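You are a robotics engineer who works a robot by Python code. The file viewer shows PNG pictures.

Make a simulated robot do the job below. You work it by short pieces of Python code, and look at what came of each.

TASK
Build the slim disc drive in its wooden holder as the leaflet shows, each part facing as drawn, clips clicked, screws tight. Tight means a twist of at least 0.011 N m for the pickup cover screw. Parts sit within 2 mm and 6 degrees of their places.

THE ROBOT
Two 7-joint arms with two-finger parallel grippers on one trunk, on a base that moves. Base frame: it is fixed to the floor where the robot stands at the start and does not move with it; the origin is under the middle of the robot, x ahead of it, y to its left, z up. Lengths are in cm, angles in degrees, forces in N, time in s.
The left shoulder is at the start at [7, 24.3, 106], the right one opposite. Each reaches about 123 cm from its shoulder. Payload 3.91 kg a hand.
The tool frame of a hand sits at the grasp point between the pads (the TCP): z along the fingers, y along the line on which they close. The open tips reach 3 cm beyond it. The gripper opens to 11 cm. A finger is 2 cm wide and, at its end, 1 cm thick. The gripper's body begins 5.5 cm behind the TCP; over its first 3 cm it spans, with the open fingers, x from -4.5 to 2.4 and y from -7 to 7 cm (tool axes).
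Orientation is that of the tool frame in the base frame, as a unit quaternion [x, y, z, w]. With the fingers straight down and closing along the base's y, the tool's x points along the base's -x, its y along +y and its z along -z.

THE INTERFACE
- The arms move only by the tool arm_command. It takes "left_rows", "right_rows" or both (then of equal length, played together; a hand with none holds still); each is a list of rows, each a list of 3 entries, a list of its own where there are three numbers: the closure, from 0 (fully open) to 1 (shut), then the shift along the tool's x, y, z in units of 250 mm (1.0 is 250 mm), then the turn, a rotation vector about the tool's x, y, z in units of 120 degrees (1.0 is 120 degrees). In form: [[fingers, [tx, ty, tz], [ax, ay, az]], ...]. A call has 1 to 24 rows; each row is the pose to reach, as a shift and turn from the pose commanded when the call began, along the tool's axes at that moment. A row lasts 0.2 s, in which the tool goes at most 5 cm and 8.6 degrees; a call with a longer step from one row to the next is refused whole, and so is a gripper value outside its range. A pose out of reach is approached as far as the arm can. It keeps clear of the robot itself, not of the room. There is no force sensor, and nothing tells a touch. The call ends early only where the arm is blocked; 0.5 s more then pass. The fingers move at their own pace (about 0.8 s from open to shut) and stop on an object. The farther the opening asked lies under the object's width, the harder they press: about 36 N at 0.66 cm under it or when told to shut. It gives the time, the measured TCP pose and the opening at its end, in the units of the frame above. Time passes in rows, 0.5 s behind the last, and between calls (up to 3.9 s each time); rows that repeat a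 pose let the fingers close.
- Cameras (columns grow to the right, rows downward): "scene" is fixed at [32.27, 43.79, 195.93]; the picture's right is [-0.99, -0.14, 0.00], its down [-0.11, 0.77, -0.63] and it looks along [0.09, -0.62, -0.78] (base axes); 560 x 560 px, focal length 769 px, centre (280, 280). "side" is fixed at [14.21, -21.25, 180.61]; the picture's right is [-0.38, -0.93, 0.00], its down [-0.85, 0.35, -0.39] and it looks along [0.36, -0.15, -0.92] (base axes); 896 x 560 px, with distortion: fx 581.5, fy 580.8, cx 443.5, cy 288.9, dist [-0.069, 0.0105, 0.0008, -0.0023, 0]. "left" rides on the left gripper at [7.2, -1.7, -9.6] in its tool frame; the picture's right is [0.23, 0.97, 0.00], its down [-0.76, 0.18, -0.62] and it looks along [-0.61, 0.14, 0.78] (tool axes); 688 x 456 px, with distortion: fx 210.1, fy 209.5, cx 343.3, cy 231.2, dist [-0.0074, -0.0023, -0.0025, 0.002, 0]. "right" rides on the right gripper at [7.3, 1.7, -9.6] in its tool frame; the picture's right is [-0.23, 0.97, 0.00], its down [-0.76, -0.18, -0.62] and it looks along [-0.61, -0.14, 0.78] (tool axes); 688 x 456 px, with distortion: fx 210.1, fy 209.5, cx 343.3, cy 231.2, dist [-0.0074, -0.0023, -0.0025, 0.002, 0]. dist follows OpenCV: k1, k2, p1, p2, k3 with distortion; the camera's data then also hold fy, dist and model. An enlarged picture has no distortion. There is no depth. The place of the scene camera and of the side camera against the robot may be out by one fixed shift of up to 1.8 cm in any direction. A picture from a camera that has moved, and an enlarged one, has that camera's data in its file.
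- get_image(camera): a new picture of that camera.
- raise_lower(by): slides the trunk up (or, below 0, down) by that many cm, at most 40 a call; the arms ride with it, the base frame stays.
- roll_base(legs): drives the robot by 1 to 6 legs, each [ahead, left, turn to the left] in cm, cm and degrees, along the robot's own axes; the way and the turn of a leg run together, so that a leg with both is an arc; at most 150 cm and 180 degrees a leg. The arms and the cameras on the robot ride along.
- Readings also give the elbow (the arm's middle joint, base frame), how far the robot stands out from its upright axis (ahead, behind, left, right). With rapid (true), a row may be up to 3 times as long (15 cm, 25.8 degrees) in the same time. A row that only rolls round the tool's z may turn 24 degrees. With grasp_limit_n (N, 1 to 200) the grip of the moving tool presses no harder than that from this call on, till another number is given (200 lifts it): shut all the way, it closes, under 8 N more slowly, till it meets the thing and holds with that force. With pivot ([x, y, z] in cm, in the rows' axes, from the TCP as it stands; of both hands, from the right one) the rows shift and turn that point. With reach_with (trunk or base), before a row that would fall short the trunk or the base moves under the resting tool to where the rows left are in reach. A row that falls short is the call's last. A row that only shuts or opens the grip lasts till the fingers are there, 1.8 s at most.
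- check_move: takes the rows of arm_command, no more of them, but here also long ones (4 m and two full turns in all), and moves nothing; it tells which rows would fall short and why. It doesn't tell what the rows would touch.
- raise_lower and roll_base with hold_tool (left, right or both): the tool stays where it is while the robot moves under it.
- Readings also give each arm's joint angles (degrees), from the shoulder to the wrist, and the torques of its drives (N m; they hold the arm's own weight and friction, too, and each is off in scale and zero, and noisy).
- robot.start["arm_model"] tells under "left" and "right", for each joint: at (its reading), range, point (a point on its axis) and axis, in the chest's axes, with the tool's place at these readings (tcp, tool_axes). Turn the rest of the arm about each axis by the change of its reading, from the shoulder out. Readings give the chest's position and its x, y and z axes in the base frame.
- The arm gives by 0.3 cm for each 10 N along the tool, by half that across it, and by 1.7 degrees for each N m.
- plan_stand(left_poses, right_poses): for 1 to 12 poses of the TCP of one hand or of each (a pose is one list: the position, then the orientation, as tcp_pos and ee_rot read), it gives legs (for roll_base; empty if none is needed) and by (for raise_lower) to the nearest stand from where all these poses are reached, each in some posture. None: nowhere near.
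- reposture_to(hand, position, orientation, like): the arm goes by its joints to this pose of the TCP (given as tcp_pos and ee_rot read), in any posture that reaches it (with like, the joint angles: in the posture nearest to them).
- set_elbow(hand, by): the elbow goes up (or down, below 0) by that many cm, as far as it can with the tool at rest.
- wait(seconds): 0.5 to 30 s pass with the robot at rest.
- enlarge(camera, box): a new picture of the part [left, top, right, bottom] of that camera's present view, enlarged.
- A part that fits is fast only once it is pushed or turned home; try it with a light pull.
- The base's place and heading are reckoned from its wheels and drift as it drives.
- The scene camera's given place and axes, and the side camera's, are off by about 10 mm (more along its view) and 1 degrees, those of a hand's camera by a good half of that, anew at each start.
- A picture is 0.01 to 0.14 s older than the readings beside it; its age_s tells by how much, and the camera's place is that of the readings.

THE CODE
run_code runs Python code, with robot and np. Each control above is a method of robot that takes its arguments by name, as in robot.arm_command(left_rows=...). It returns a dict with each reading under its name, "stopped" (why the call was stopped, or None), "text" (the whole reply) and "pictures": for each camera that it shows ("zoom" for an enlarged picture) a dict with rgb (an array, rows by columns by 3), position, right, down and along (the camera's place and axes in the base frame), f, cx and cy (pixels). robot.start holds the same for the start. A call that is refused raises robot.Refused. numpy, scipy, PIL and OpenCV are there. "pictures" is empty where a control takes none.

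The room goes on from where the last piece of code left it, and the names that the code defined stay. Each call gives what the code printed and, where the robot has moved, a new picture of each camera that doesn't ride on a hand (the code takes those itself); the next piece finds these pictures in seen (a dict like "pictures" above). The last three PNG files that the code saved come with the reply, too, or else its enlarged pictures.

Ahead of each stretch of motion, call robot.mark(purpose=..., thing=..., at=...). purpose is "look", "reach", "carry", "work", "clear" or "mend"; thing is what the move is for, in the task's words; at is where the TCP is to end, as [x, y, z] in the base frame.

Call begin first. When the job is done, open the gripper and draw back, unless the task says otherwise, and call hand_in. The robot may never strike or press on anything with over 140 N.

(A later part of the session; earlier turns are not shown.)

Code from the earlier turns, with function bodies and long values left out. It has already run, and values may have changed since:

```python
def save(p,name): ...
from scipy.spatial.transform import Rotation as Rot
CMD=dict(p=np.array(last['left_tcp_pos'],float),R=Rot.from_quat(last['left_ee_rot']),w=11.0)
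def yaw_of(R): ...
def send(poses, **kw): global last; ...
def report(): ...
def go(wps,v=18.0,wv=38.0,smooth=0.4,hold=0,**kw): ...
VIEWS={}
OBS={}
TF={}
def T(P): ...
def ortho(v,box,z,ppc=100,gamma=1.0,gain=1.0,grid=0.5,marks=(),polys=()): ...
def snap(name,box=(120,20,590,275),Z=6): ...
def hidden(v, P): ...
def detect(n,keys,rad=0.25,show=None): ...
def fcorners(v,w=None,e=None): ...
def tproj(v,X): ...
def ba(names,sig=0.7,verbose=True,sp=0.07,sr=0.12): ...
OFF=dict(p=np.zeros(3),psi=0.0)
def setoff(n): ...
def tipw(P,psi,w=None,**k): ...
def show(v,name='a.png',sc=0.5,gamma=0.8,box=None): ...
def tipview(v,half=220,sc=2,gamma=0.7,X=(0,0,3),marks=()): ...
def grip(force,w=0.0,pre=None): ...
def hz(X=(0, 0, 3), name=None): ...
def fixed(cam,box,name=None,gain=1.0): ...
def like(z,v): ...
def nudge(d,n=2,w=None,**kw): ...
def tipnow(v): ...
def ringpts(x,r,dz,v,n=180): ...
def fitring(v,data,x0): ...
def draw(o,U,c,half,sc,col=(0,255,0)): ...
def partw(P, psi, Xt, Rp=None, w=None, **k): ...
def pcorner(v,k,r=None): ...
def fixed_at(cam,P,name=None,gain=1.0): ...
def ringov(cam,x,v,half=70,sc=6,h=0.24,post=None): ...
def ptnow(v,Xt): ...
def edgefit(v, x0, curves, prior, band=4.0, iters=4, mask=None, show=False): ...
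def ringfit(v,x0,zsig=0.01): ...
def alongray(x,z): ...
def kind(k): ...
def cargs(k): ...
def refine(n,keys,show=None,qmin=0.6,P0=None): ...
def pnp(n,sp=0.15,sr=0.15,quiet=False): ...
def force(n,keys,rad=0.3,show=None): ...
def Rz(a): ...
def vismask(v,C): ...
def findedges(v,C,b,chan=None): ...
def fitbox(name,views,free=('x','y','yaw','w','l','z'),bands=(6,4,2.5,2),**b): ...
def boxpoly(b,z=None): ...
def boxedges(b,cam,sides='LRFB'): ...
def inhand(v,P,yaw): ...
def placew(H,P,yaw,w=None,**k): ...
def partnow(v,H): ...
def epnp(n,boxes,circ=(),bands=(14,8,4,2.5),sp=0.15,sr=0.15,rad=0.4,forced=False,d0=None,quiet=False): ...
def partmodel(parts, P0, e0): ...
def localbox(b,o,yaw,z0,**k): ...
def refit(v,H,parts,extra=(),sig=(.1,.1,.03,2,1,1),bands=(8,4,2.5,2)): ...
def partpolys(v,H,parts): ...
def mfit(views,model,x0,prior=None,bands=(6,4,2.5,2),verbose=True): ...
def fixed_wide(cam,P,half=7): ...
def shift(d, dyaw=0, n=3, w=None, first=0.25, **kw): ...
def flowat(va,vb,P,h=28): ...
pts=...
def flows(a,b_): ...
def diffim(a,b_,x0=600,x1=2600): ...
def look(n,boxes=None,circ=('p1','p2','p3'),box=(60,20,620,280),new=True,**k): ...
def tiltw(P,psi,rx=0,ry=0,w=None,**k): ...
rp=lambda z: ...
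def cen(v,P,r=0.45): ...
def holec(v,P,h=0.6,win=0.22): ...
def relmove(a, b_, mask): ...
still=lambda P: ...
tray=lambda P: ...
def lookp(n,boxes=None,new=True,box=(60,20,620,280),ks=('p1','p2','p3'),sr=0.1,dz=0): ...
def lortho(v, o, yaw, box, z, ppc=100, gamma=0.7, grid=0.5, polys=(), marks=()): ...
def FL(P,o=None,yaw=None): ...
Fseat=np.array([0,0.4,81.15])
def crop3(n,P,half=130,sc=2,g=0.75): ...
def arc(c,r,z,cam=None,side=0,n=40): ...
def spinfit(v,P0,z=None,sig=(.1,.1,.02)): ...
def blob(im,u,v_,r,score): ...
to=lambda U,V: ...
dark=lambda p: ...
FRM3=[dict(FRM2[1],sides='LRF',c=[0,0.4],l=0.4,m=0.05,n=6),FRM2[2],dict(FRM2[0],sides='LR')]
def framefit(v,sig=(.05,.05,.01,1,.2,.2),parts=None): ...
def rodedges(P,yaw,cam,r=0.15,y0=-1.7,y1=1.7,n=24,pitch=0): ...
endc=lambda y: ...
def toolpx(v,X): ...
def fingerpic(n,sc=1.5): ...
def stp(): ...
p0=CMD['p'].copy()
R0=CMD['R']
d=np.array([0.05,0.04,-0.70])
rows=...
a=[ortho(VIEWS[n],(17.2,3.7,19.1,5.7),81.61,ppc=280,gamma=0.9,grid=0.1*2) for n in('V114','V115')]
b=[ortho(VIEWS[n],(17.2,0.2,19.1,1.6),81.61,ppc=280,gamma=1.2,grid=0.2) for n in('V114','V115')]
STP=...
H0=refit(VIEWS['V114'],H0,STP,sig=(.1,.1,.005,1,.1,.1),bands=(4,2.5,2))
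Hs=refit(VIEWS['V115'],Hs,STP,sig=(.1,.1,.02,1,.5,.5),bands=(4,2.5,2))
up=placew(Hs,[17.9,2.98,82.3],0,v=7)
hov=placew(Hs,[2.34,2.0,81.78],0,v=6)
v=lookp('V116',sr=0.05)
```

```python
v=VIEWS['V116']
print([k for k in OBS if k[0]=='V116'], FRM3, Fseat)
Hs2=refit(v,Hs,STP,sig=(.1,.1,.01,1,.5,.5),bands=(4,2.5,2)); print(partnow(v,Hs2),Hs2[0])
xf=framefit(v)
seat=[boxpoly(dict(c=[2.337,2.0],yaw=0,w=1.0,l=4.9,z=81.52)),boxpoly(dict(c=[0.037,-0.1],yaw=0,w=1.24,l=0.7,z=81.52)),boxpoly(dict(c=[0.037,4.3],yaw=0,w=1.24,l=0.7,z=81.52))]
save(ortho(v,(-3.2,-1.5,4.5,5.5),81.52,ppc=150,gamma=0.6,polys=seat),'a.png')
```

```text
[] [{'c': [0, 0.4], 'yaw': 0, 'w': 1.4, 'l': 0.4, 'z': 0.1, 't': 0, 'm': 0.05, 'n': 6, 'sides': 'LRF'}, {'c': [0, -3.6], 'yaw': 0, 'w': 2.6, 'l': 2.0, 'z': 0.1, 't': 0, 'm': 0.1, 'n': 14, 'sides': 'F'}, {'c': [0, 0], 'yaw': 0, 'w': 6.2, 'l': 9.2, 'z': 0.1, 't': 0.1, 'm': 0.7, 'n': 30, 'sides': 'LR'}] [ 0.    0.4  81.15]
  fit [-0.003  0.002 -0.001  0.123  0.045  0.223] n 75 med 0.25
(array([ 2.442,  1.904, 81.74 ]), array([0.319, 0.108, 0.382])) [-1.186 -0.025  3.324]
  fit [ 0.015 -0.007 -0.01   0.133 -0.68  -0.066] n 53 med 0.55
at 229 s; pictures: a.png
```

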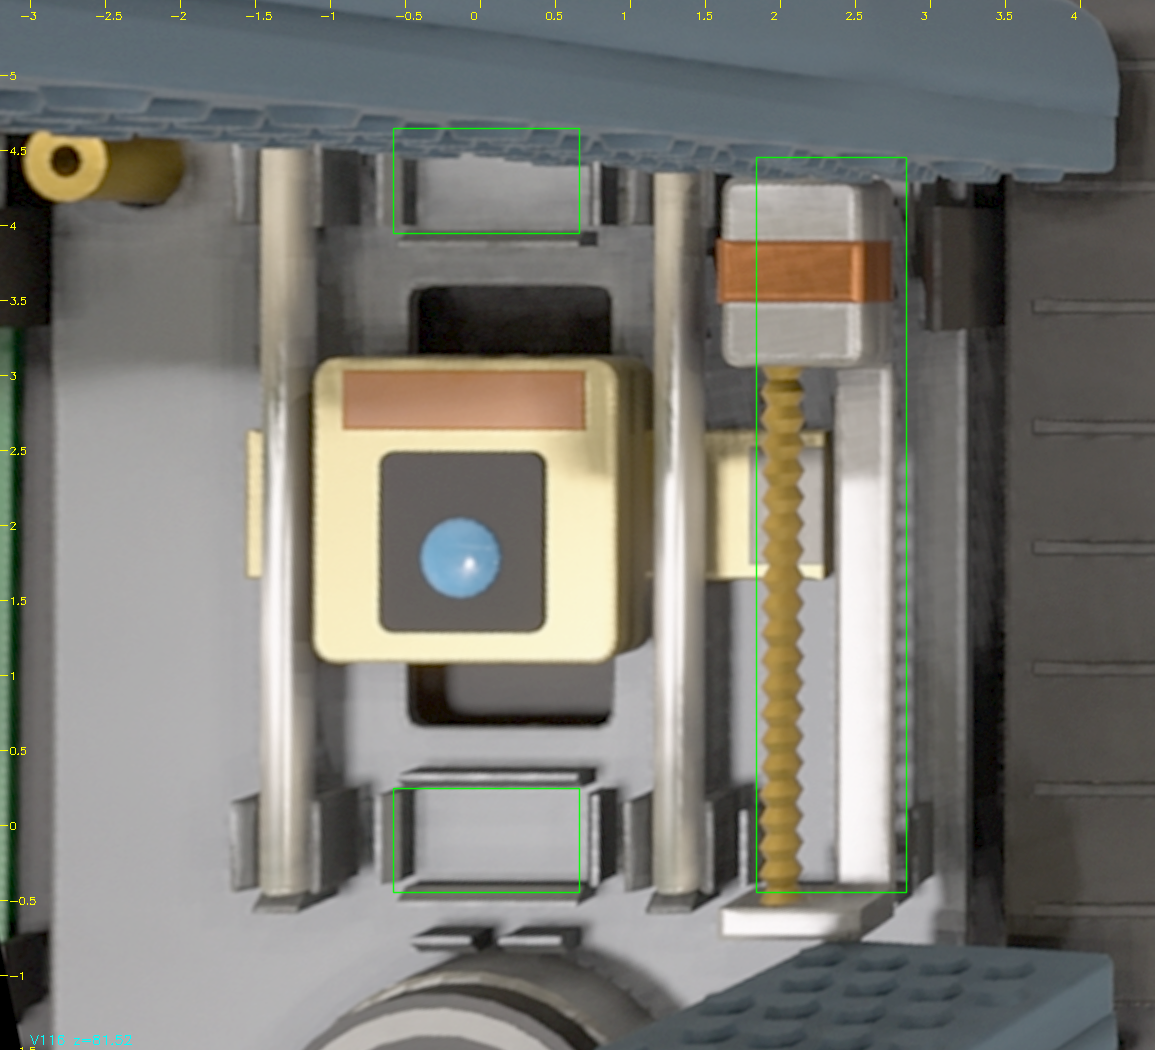

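```python
def offs(n):
    v=VIEWS[n]; return tipnow(v)-T(v['cmd'][0]+v['cmd'][1].apply([0,0,3]))
for n in VIEWS:
    v=VIEWS[n]
    if n[0]=='V' and n[-1]!='s' and 'cmd' in v and 'tR' in v and int(n[1:])>=40:
        psi=yaw_of(v['tR'])-TF['yaw']; t=tipnow(v)
        if abs(t[0])<7 and (psi>45 or int(n[1:])>=100): print(n,t.round(2),round(psi),offs(n).round(3), 'meas-cmd',TF['R'].inv().apply(v['tcp']-v['cmd'][0]).round(2))
```

```text
V40 [-0.4  -5.91 81.51] 90 [-0.208 -0.145  0.041] meas-cmd [-0.13  0.04  0.18]
V41 [-0.39 -5.94 81.42] 90 [-0.199 -0.178  0.501] meas-cmd [-0.14 -0.08  0.56]
V42 [-0.35 -5.95 81.5 ] 90 [-0.157 -0.188 -0.035] meas-cmd [-0.15 -0.1   0.  ]
V53 [-4.55  3.72 81.77] 90 [-0.223 -0.238  0.092] meas-cmd [-0.15 -0.07  0.24]
V54 [-4.53  3.83 81.22] 90 [-0.241 -0.19   0.099] meas-cmd [-0.16 -0.03  0.22]
V55 [-4.52  3.82 81.48] 90 [-0.23  -0.195  0.096] meas-cmd [-0.07 -0.16  0.14]
V56 [-4.58  3.83 81.41] 90 [-0.278 -0.171  0.2  ] meas-cmd [-0.14 -0.07  0.17]
V57 [-4.49  3.88 81.22] 90 [-0.248 -0.106  0.045] meas-cmd [-0.11  0.09  0.06]
V58 [-4.5   1.54 81.12] 90 [-0.249 -0.228  0.74 ] meas-cmd [-0.32 -0.17  0.8 ]
V59 [-4.54  3.76 81.23] 90 [-0.266 -0.209  0.086] meas-cmd [-0.21 -0.12  0.3 ]
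V60 [-4.52  3.78 81.23] 90 [-0.269 -0.22   0.088] meas-cmd [-0.23 -0.11  0.31]
V61 [-4.52  3.78 81.27] 90 [-0.273 -0.215 -0.042] meas-cmd [-0.23 -0.11  0.17]
V62 [-4.5   3.83 81.51] 90 [-0.251 -0.165  0.072] meas-cmd [-0.21 -0.05  0.12]
V88 [ 0.01 -1.68 82.24] 90 [-0.164 -0.139  0.023] meas-cmd [-0.16 -0.03  0.07]
V89 [ 0.02 -1.71 81.3 ] 90 [-0.128 -0.164  0.015] meas-cmd [-0.07  0.03  0.01]
V90 [ 0.01 -1.66 81.37] 90 [-0.135 -0.116  0.03 ] meas-cmd [-0.18 -0.04  0.09]
V100 [-0.12  2.1  81.84] 0 [-0.261 -0.079 -0.024] meas-cmd [-0.1  -0.07  0.06]
V101 [ 0.03  2.17 81.64] 0 [-0.222 -0.022  0.048] meas-cmd [-0.16  0.03  0.03]
V102 [ 0.02  2.07 81.52] 0 [-0.225 -0.068  0.044] meas-cmd [-0.09 -0.01  0.11]
V103 [ 0.07  2.1  81.61] 0 [-0.178 -0.057  0.06 ] meas-cmd [-0.15 -0.01  0.08]
V107 [-1.22  2.07 82.18] 0 [-0.139 -0.088  0.124] meas-cmd [-0.22 -0.23  0.11]
V108 [-1.33  2.15 81.86] 0 [-0.205 -0.041  0.153] meas-cmd [-0.2   0.01  0.19]
V109 [-1.29  2.18 81.77] 0 [-0.207  0.032  0.064] meas-cmd [-0.19  0.02  0.18]
V112 [ 1.33  2.01 82.04] 0 [-0.169 -0.055  0.146] meas-cmd [-0.05 -0.1   0.21]
V113 [ 1.34  2.08 81.81] 0 [-0.16   0.01   0.057] meas-cmd [-0.11 -0.08  0.09]
V116 [ 3.55  1.88 82.26] 90 [-0.094 -0.168  0.03 ] meas-cmd [ 0.03 -0.15  0.11]
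at 229 s; pictures: none, as the robot has not moved
```

```python
OFF['p']=np.array([-0.13,-0.15,0.03])
d=[-0.08,0.085,-0.46]
robot.mark(purpose='carry',thing='lead-screw motor unit',at=list(map(float,CMD['p']+TF['R'].apply(d))))
shift(d,-0.2,n=5,first=0.15)
v=lookp('V117',sr=0.05)
Hs3=refit(v,Hs2,STP,sig=(.1,.1,.01,1,.5,.5),bands=(4,2.5,2)); print(partnow(v,Hs3),Hs3[0])
xf=framefit(v,sig=(.05,.05,.05,1,2,2))
save(ortho(v,(-3.2,-1.5,4.5,5.5),81.52,ppc=150,gamma=0.6,polys=seat),'a.png')
```

```text
t 230.5 tcp [ 44.2  -35.53  84.77] yaw 64.79 w 4.7 | meas-cmd [-0.1    0.097  0.041] rot [ 0.011 -0.172  0.373] | elbow [64.42, 14.26, 103.09] q [69.0, 14.2, -90.2, 113.1, -111.2, 82.8, 1.6] tq [52.42, -2.91, 28.06, 11.1, -0.36, 0.16, -0.54]
V117 {'railR': [0.2, 0.2, 0.3, 0.1], 'bezS': [0.5, 0.2], 'lugR': [0.8, 1.0, 0.2], 'lever2': [0.7, 0.7, 0.2]} sd 0.008
  tip [ 3.437  2.011 81.832] psi 89.99 axis [ 9.878 -0.435] tip-cmdtip [-0.131 -0.123  0.058] true-read [-0.082 -0.002  0.017] [-0.018  0.003 -0.069]
  fit [-0.002  0.001 -0.    -0.062  0.045  0.092] n 74 med 0.25
(array([ 2.323,  2.033, 81.308]), array([0.265, 0.157, 0.471])) [-1.188 -0.026  3.324]
  fit [ 0.011 -0.012 -0.033  0.249 -0.774  0.096] n 46 med 0.35
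at 231 s; pictures: scene, side, a.png
```

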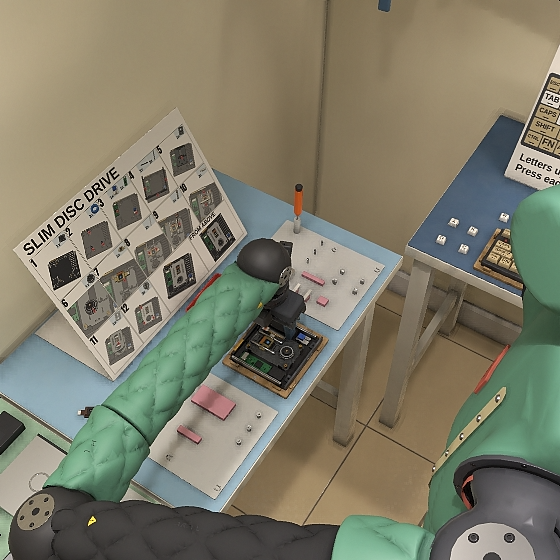

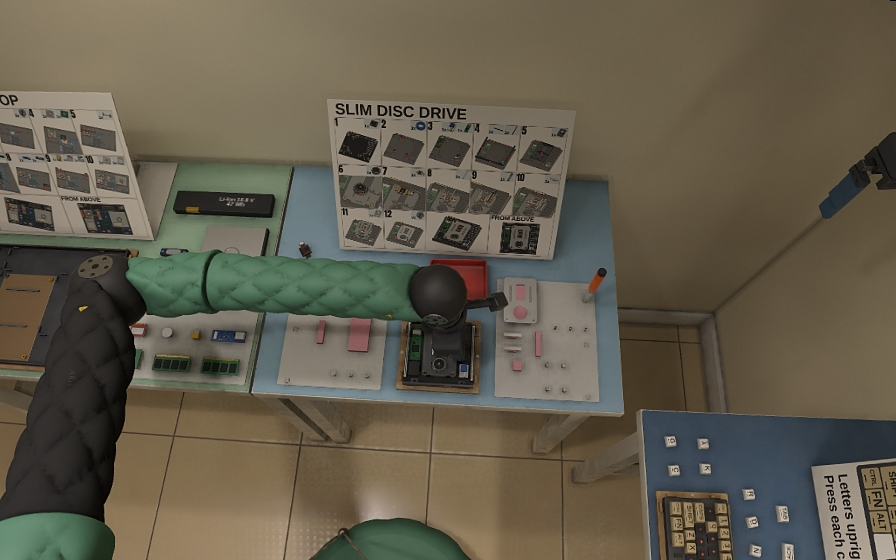

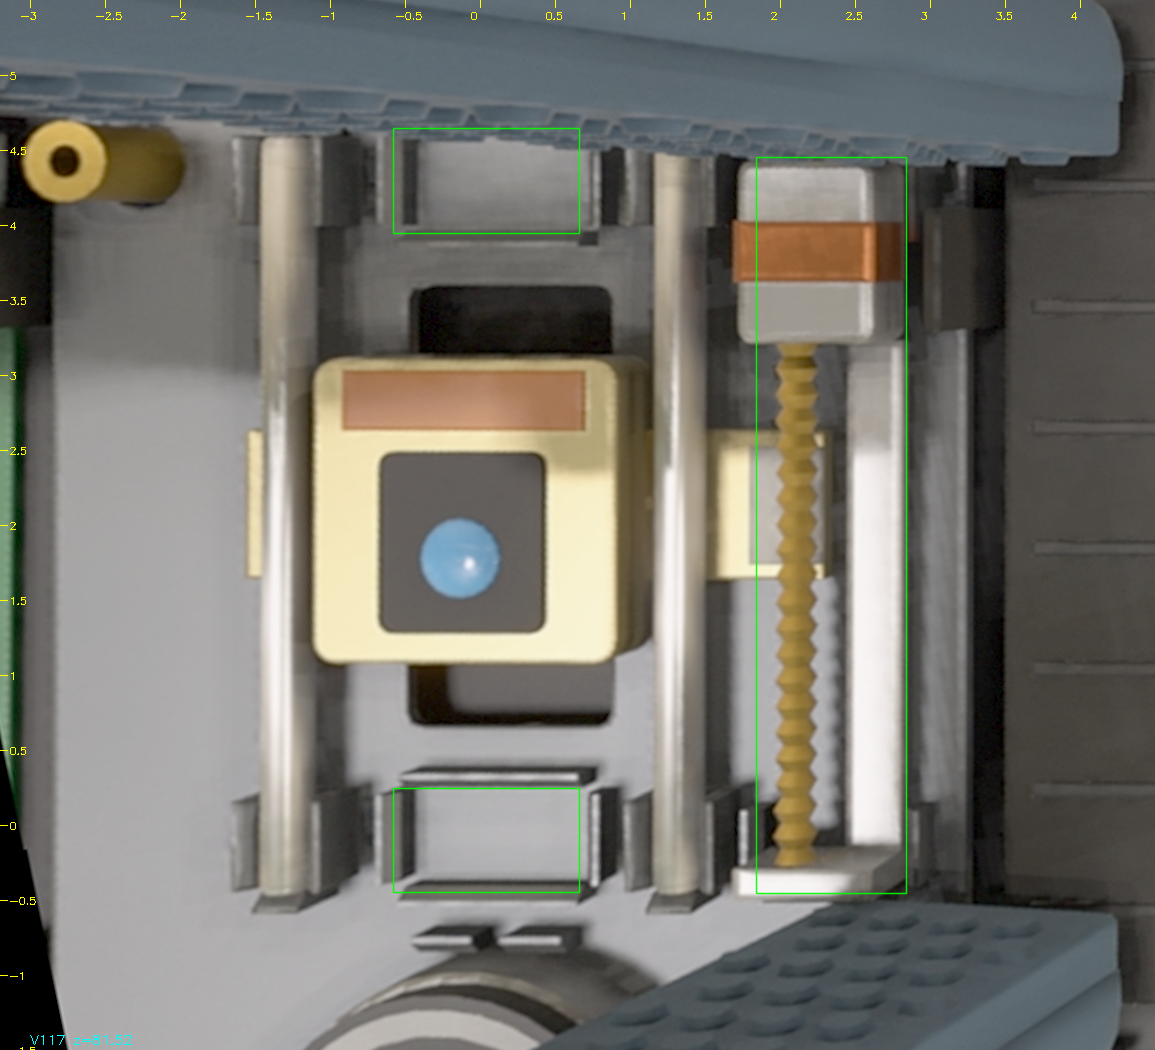

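```python
d=[0,-0.01,-0.16]
robot.mark(purpose='work',thing='lead-screw motor unit',at=list(map(float,CMD['p']+TF['R'].apply(d))))
nudge(d,3)
v=lookp('V118',sr=0.05)
Hs4=refit(v,Hs3,STP,sig=(.1,.1,.01,1,.5,.5),bands=(4,2.5,2)); print(partnow(v,Hs4),Hs4[0])
xf=framefit(v,sig=(.05,.05,.05,1,2,2))
save(ortho(v,(-3.2,-1.5,4.5,5.5),81.52,ppc=150,gamma=0.6,polys=seat),'a.png')
print(pts)
flows('V117','V118')
```

```text
t 231.2 tcp [ 44.23 -35.57  84.74] yaw 64.79 w 4.7 | meas-cmd [-0.061  0.053  0.171] rot [ 0.011 -0.172  0.373] | elbow [64.65, 14.0, 102.75] q [68.9, 14.3, -90.3, 113.1, -111.3, 82.7, 1.5] tq [53.58, -3.6, 27.27, 10.79, -0.16, 0.16, -0.4]
V118 {'railR': [0.2, 0.2, 0.3, 0.0], 'bezS': [0.6, 0.1], 'lugR': [0.7, 1.0, 0.2], 'lever2': [0.9, 0.7, 0.2]} sd 0.008
  tip [ 3.398  2.005 81.693] psi 89.99 axis [ 9.882 -0.433] tip-cmdtip [-0.17  -0.119  0.078] true-read [-0.146 -0.052 -0.092] [-0.023  0.002 -0.07 ]
  fit [ 0.001 -0.001  0.001  0.06   0.046 -0.006] n 76 med 0.26
(array([ 2.284,  2.026, 81.169]), array([0.324, 0.198, 0.467])) [-1.187 -0.025  3.324]
  fit [ 0.005 -0.011 -0.017 -0.211  1.45  -0.547] n 45 med 0.25
{'p1': [-2.5, 4.4, 81.865], 'p2': [-2.5, -3.6, 81.865], 'p3': [2.5, -3.6, 81.865], 'latch': [4.6, -2.5, 81.66], 'lug': [4.2, -5.3, 81.3], 'pcb': [-4.5, 3.8, 81.4], 'wr': [6.9, 0, 80.81], 'wl': [-6.9, 0, 80.81], 'cleatFR': [6.9, -5.3, 81.2], 'rail': [-5.95, -4.5, 81.7], 'lugL': [-4.2, -5.3, 81.3], 'peg': [-12.3, -3.3, 81.3], 'chip': [-4.5, 0.8, 81.18], 'pcbF': [-4.5, -0.8, 81.04], 'guide': [-3.5, -1.4, 81.2], 'rib': [4.5, 2, 81.6], 'mat': [-10.3, 15.9, 80.26], 'lever': [4.7, -4.15, 81.49], 'plateF': [4.3, -4.2, 81.15], 'ftab': [0.3, -3.62, 81.5], 'fwin': [-0.7, 0.6, 81.25], 'fback': [-1.3, 4.3, 81.6], 'hub': [0, -2.2, 82.35]}
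V117 V118 {'p1': [-1.5, 4.3], 'latch': [4.3, 0.7], 'lug': [5.8, 1.8], 'wr': [4.9, -5.1], 'cleatFR': [8.1, -3.0], 'rib': [-13.5, 55.1], 'lever': [5.6, 1.3], 'plateF': [5.3, 1.6], 'fwin': [0.2, 5.3], 'fback': [-0.9, 1.6]}
at 231 s; pictures: scene, side, a.png
```

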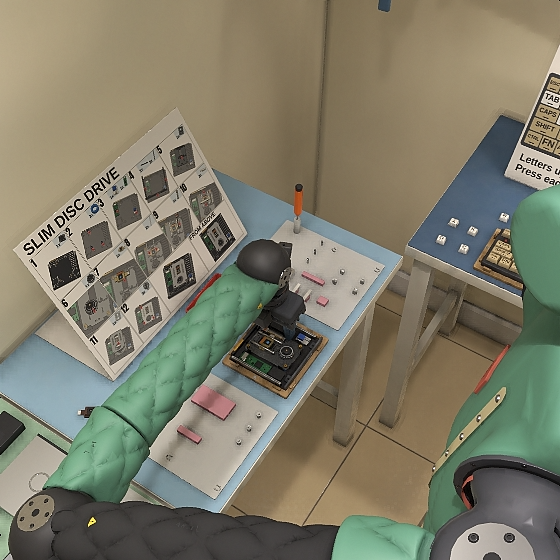

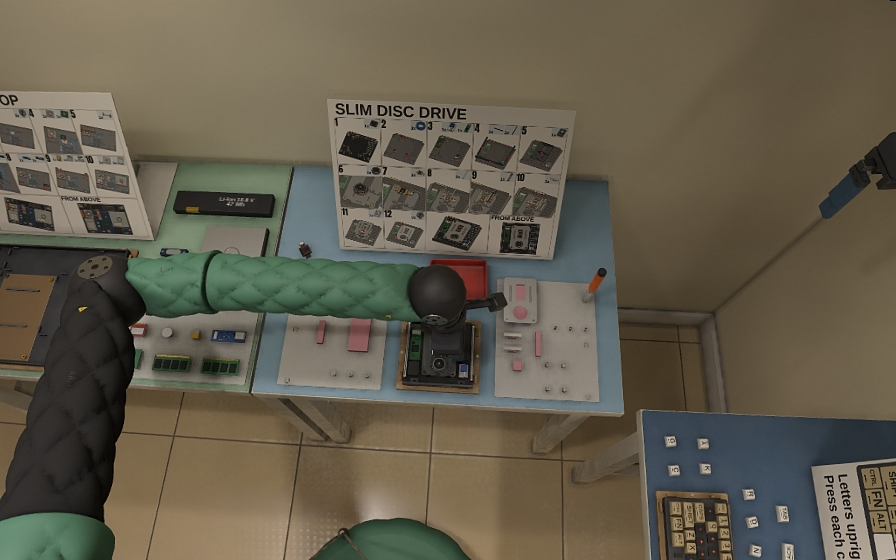

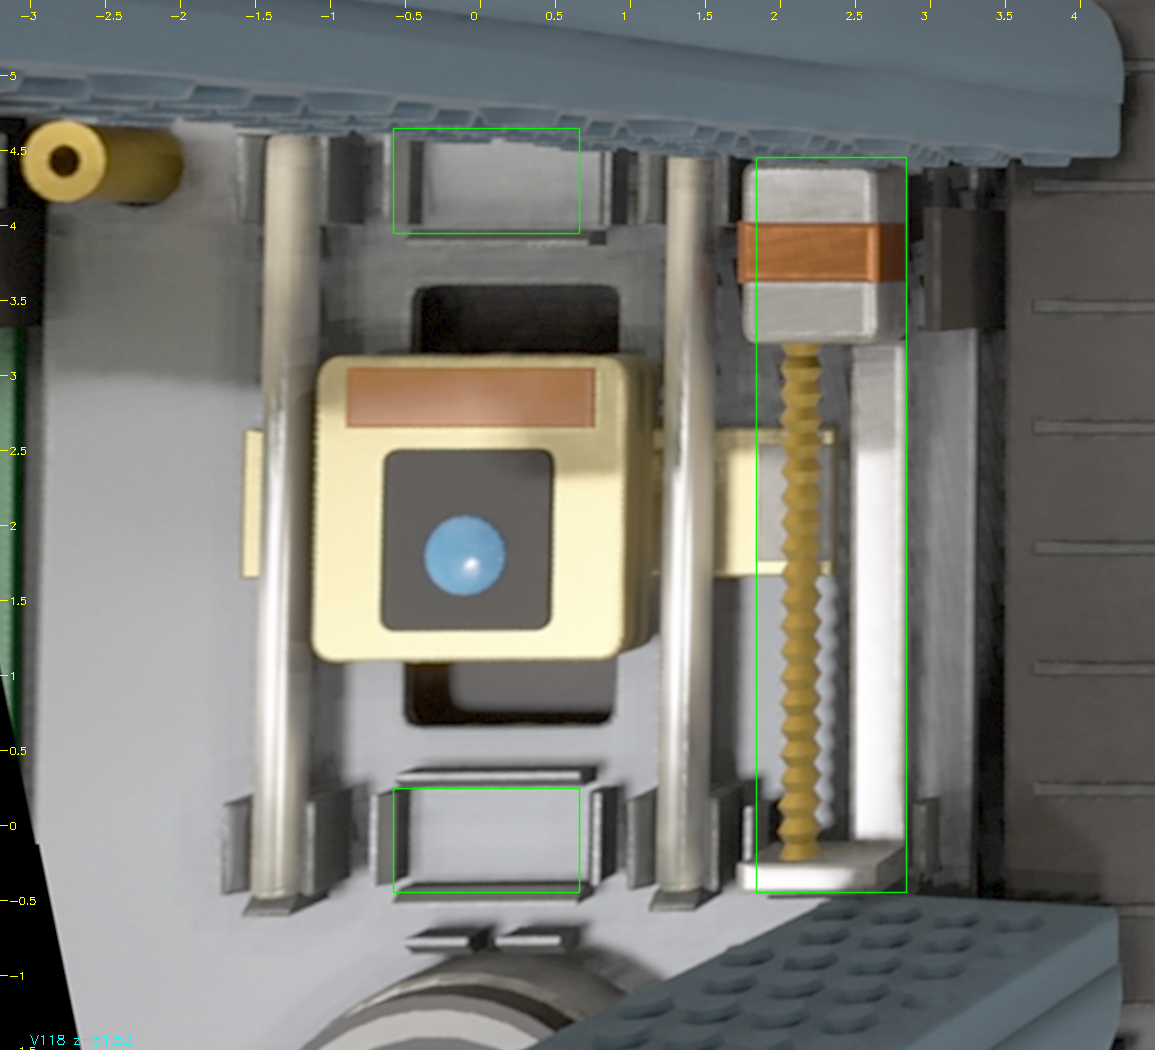

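```python
d=[0.02,-0.01,0.31]
robot.mark(purpose='work',thing='lead-screw motor unit',at=list(map(float,CMD['p']+TF['R'].apply(d))))
nudge(d,4)
v=lookp('V119',sr=0.05)
Hs5=refit(v,Hs4,STP,sig=(.1,.1,.01,1,.5,.5),bands=(4,2.5,2)); print(partnow(v,Hs5),Hs5[0])
xf=framefit(v,sig=(.05,.05,.05,1,2,2))
save(ortho(v,(-3.2,-1.5,4.5,5.5),81.52,ppc=150,gamma=0.6,polys=seat),'a.png')
```

```text
t 232.1 tcp [ 44.18 -35.54  85.01] yaw 64.79 w 4.7 | meas-cmd [-0.094  0.097  0.131] rot [ 0.011 -0.172  0.373] | elbow [64.56, 14.6, 102.82] q [69.1, 14.2, -90.2, 113.2, -111.1, 82.9, 1.7] tq [52.27, -3.24, 27.36, 12.27, -0.41, 0.07, -0.57]
V119 {'railR': [0.2, 0.2, 0.4, 0.0], 'bezS': [0.5, 0.2], 'lugR': [0.8, 0.9, 0.3], 'lever2': [0.9, 0.7, 0.3]} sd 0.008
  tip [ 3.458  1.956 81.924] psi 89.99 axis [ 9.878 -0.434] tip-cmdtip [-0.13  -0.158 -0.   ] true-read [-0.079 -0.043 -0.131] [-0.018  0.002 -0.074]
  fit [ 0.001  0.001  0.    -0.03   0.047  0.026] n 74 med 0.26
(array([ 2.345,  1.978, 81.401]), array([0.29 , 0.249, 0.492])) [-1.186 -0.027  3.323]
  fit [ 0.001 -0.01  -0.028 -0.108 -0.887  0.359] n 47 med 0.22
at 232 s; pictures: scene, side, a.png
```

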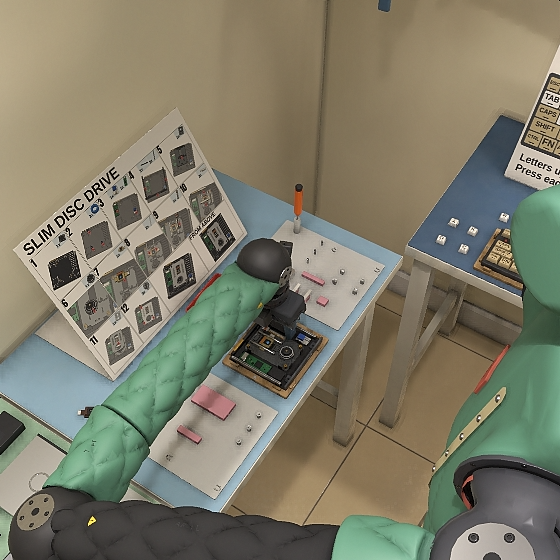

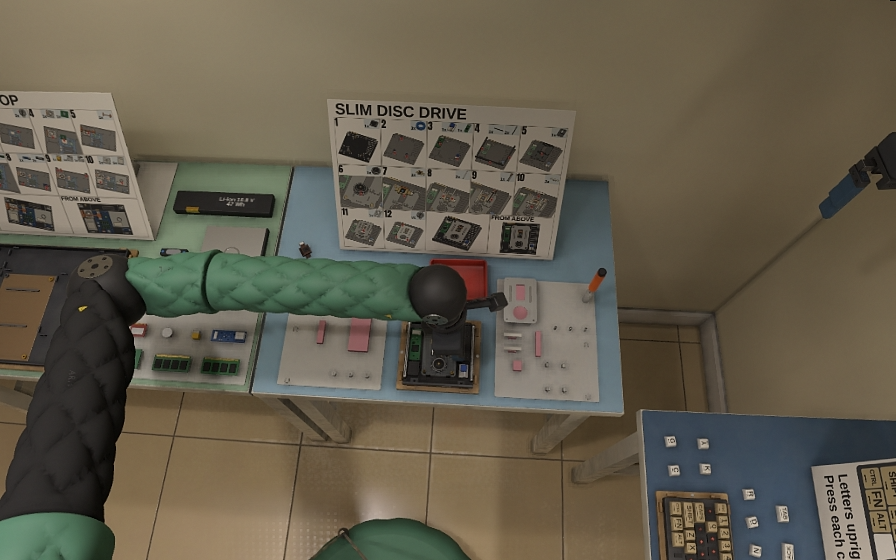

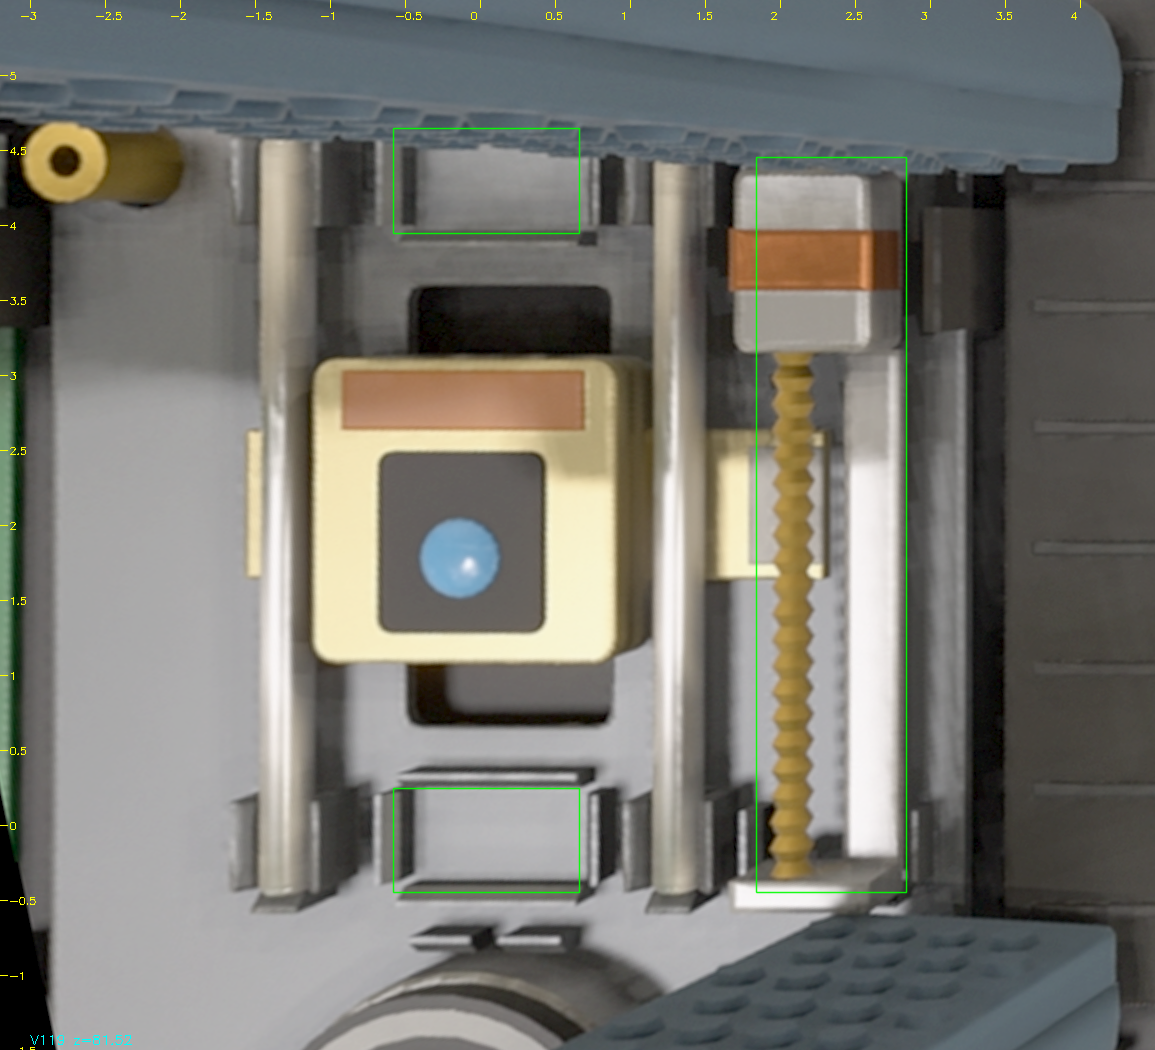

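```python
p0=CMD['p'].copy(); R0=CMD['R']
robot.mark(purpose='carry',thing='lead-screw motor unit',at=list(map(float,p0+TF['R'].apply([-0.01,0.02,-0.04]))))
seq=[((0,0,0.25),4.3),((-0.01,0.02,0.45),4.3),((-0.01,0.02,0.4),4.3),((-0.01,0.02,0.15),4.3),((-0.01,0.02,-0.04),4.3),((-0.01,0.02,-0.04),4.3),((-0.01,0.02,-0.04),5.12),((-0.01,0.02,-0.04),5.12)]
send([(p0+TF['R'].apply(d),R0,w) for d,w in seq]); report()
v=lookp('V120',sr=0.05)
x=mfit([v],partmodel(STP,np.array([2.33,2.0,81.27]),np.zeros(3)),np.zeros(6),prior=lambda x:x/np.array([.1,.1,.2,1,2,2]),bands=(6,4,2.5,2))
xf=framefit(v,sig=(.05,.05,.05,1,2,2))
save(ortho(v,(-3.2,-1.5,4.5,5.5),81.52,ppc=150,gamma=0.6,polys=seat),'a.png')
```

```text
t 234.2 tcp [ 44.28 -35.57  85.01] yaw 64.47 w 5.1 | meas-cmd [-0.016  0.066  0.171] rot [ 0.161 -0.234  0.054] | elbow [64.76, 14.12, 102.83] q [69.1, 14.2, -90.2, 113.1, -110.9, 82.9, 1.2] tq [52.97, -3.89, 28.56, 11.31, -0.25, -0.01, -0.42]
V120 {'railR': [0.3, 0.2, 0.4, 0.0], 'bezS': [0.5, 0.0], 'lugR': [0.8, 0.9, 0.2], 'lever2': [0.8, 0.7, 0.3]} sd 0.008
  tip [ 3.434  2.021 81.979] psi 89.66 axis [ 9.721 -0.499] tip-cmdtip [-0.144 -0.112  0.094] true-read [-0.08  -0.077 -0.075] [-0.024  0.004 -0.088]
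  fit [ 0.004 -0.003  0.091 -0.301  0.403 -1.81 ] n 70 med 0.28
  fit [-0.004 -0.011 -0.024  0.04  -0.643  0.122] n 50 med 0.23
at 234 s; pictures: scene, side, a.png
```

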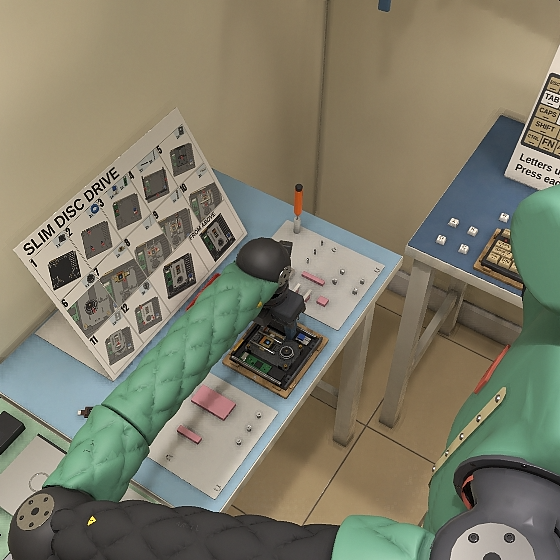

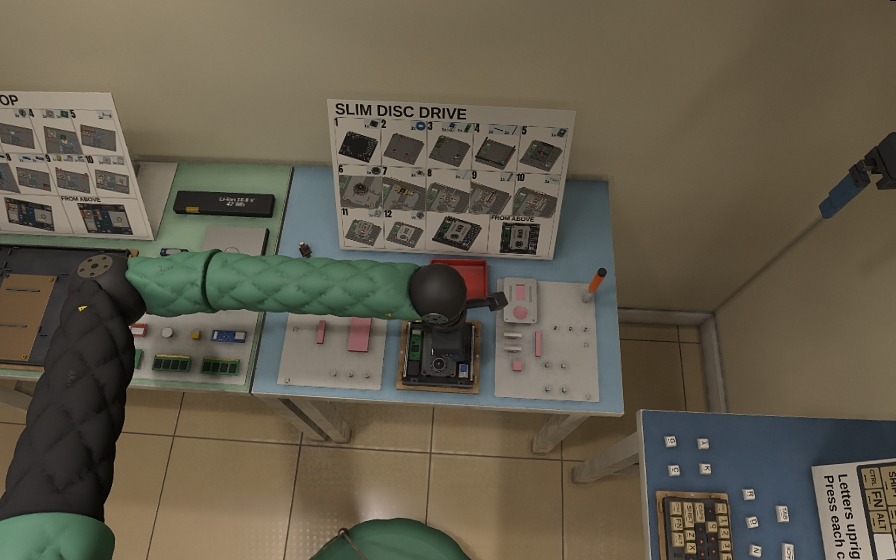

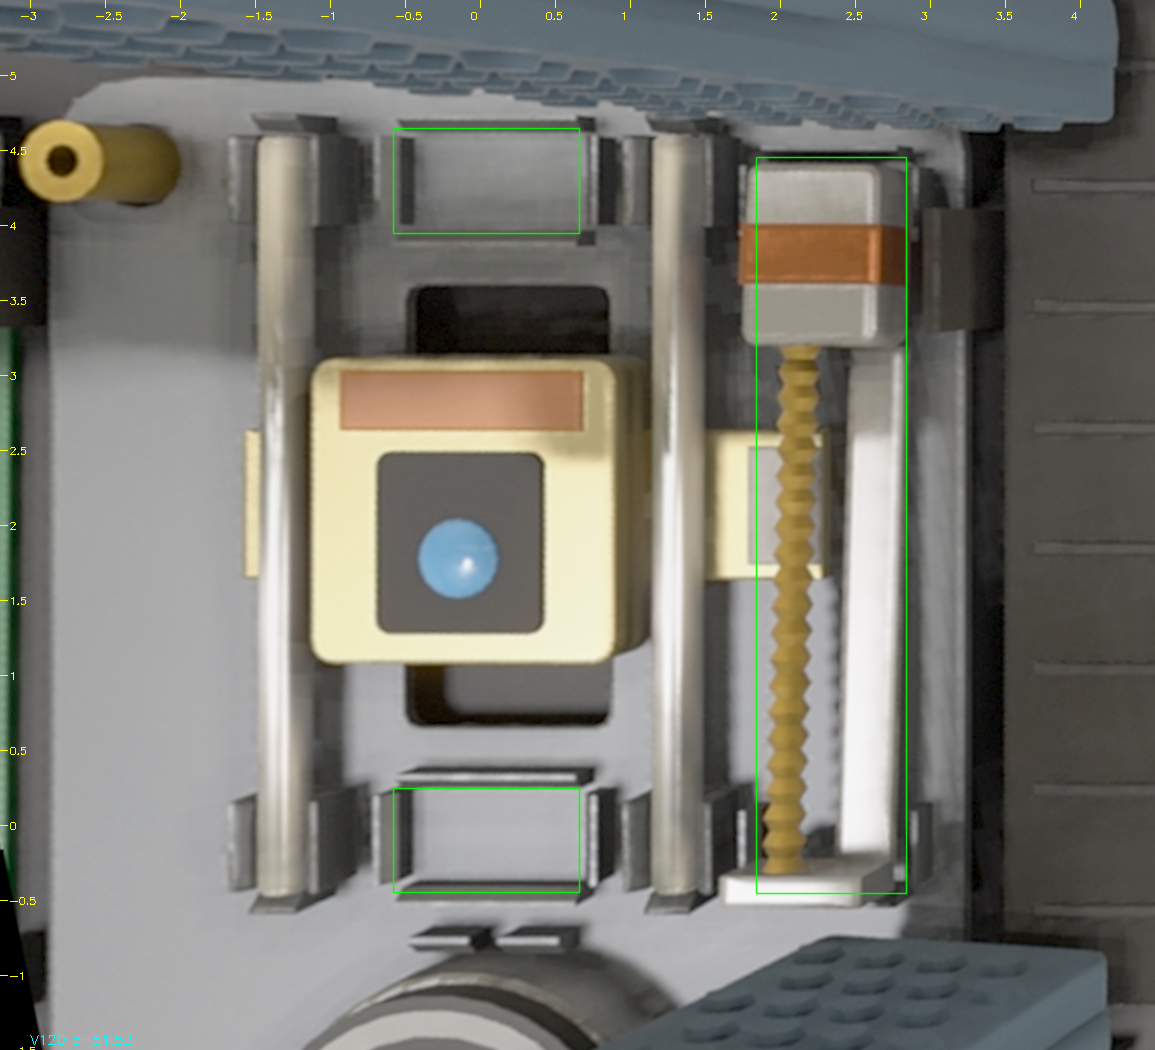

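```python
OFF['p']=np.array([-0.14,-0.13,0.06]); OFF['psi']=-0.1
g=tiltw([3.385,2.01,81.95],89.8,-2.1,-13)
robot.mark(purpose='reach',thing='lead-screw motor unit',at=list(map(float,g['p'])))
p0,R0=CMD['p'].copy(),CMD['R']
def lerp(p0,R0,p1,R1,f):
    # straight for the fingertips
    R=R0*Rot.from_rotvec(f*(R0.inv()*R1).as_rotvec()); t=(1-f)*(p0+R0.apply([0,0,3]))+f*(p1+R1.apply([0,0,3])); return t-R.apply([0,0,3]),R
rows=[(*lerp(p0,R0,g['p'],g['R'],f),w) for f,w in((0.5,5.12),(1,5.12),(1,5.12),(1,4.2),(1,4.2),(1,4.2))]
send(rows,grasp_limit_n=32); report()
v=lookp('V121',sr=0.05)
Hs=inhand(v,[2.33,2.0,81.36],0)
Hs=refit(v,Hs,STP,sig=(.1,.1,.1,1,2,2),bands=(6,4,2.5,2)); print(partnow(v,Hs),Hs[0])
xf=framefit(v,sig=(.05,.05,.05,1,2,2))
save(ortho(v,(-3.2,-1.5,4.5,5.5),81.52,ppc=150,gamma=0.6,polys=seat),'a.png')
```

```text
t 236.3 tcp [ 44.32 -35.32  85.  ] yaw 64.36 w 4.72 | meas-cmd [-0.138  0.164  0.189] rot [0.078 0.024 0.203] | elbow [64.32, 15.6, 102.02] q [67.9, 15.5, -89.0, 113.1, -109.8, 80.6, -0.3] tq [51.43, -3.88, 28.0, 11.93, -0.35, -0.11, -0.37]
V121 {'railR': [0.2, 0.3, 0.3, 0.0], 'bezS': [0.5, 0.3], 'lugR': [0.8, 0.7, 0.2], 'lever2': [0.7, 0.7, 0.2]} sd 0.008
  tip [ 3.398  2.017 81.902] psi 89.55 axis [12.834 -2.103] tip-cmdtip [-0.127 -0.123  0.012] true-read [-0.036  0.073 -0.176] [-0.004  0.    -0.086]
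  fit [ 0.004  0.03  -0.071 -0.451 -0.278 -1.06 ] n 64 med 0.23
(array([ 2.334,  2.03 , 81.289]), array([-0.451, -0.278, -1.06 ])) [-1.175 -0.027  3.359]
  fit [ 0.008 -0.011 -0.036 -0.047 -0.881  0.222] n 43 med 0.22
at 236 s; pictures: scene, side, a.png
```

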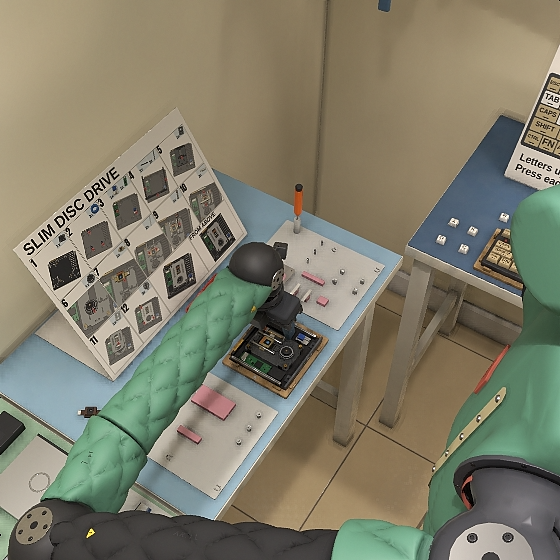

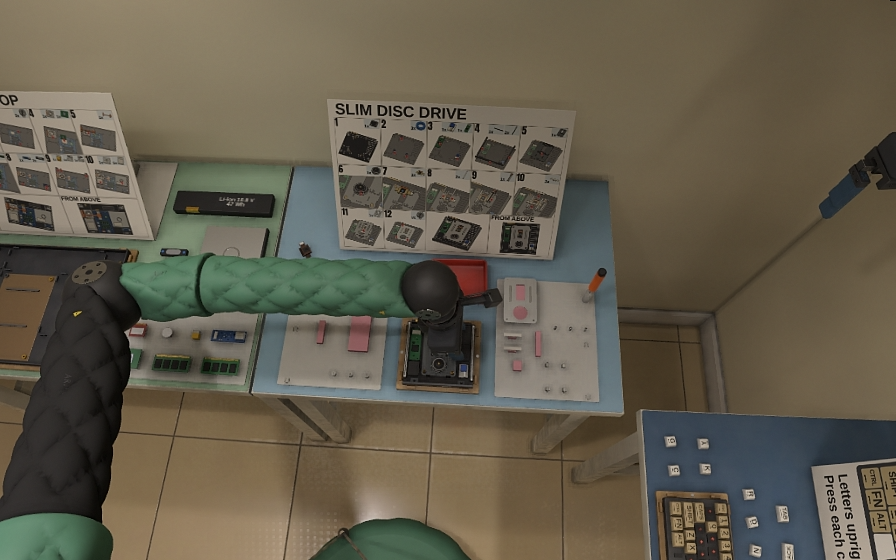

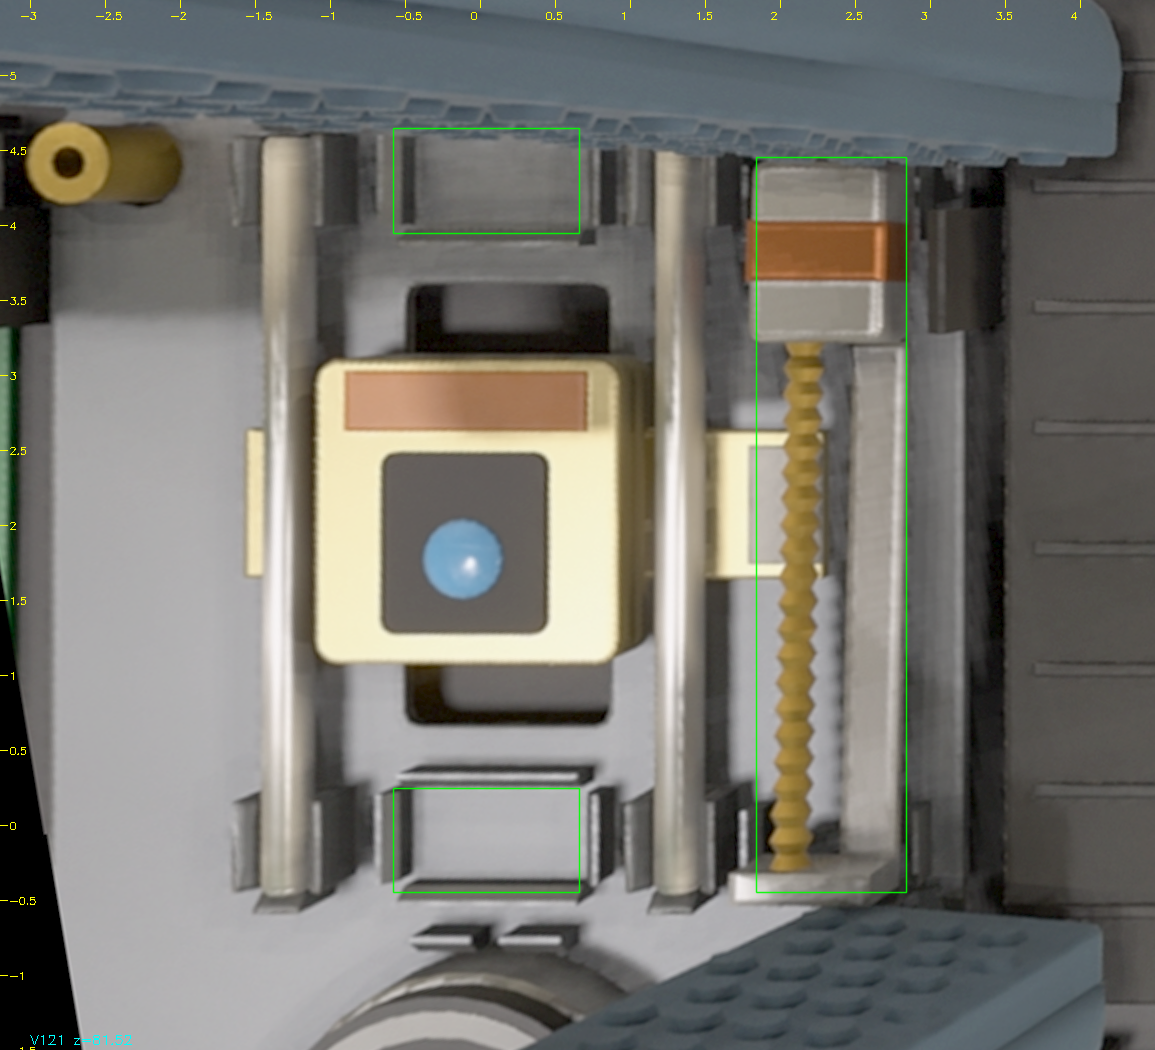

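```python
pS,RS=CMD['p'].copy(),CMD['R']
a=tiltw([3.41,2.0,81.70],89.9,-1.9,-10.6); b=tiltw([3.47,2.0,81.02],89.9,-1.9,-10.6)
robot.mark(purpose='work',thing='lead-screw motor unit',at=list(map(float,a['p'])))
rows=[(*lerp(pS,RS,a['p'],a['R'],f),4.2) for f in(0.5,1)]+[(*lerp(a['p'],a['R'],b['p'],b['R'],f),4.2) for f in(0.35,0.7,1)]
send(rows); report()
v=lookp('V122',sr=0.05)
Hs6=refit(v,Hs,STP,sig=(.1,.1,.1,1,2,2),bands=(6,4,2.5,2)); print(partnow(v,Hs6),Hs6[0])
xf=framefit(v,sig=(.05,.05,.05,1,2,2))
save(ortho(v,(-3.2,-1.5,4.5,5.5),81.52,ppc=150,gamma=0.6,polys=seat),'a.png')
```

```text
t 237.5 tcp [ 44.3  -35.32  84.58] yaw 64.54 w 4.72 | meas-cmd [-0.051  0.343  0.673] rot [-0.539 -0.708  0.167] | elbow [64.44, 14.65, 102.57] q [68.5, 14.6, -90.0, 112.8, -110.7, 82.0, 0.5] tq [43.14, -2.47, 18.82, 7.69, -0.27, -0.09, -0.24]
V122 {'railR': [0.2, 0.2, 0.2, 0.0], 'bezS': [0.5, 0.2], 'lugR': [0.8, 0.8, 0.2], 'lever2': [0.7, 0.7, 0.3]} sd 0.008
  tip [ 3.39   2.003 81.577] psi 89.65 axis [10.731 -1.027] tip-cmdtip [-0.22  -0.127  0.617] true-read [ 0.058  0.021 -0.056] [-0.009  0.005 -0.164]
  fit [ 0.004 -0.001  0.072  0.596  0.72  -0.161] n 72 med 0.24
(array([ 2.307,  2.026, 81.077]), array([ 0.206,  2.592, -0.131])) [-1.158 -0.024  3.288]
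  fit [ 0.001  0.006 -0.013 -0.406  1.152  0.333] n 41 med 0.2
at 238 s; pictures: scene, side, a.png
```

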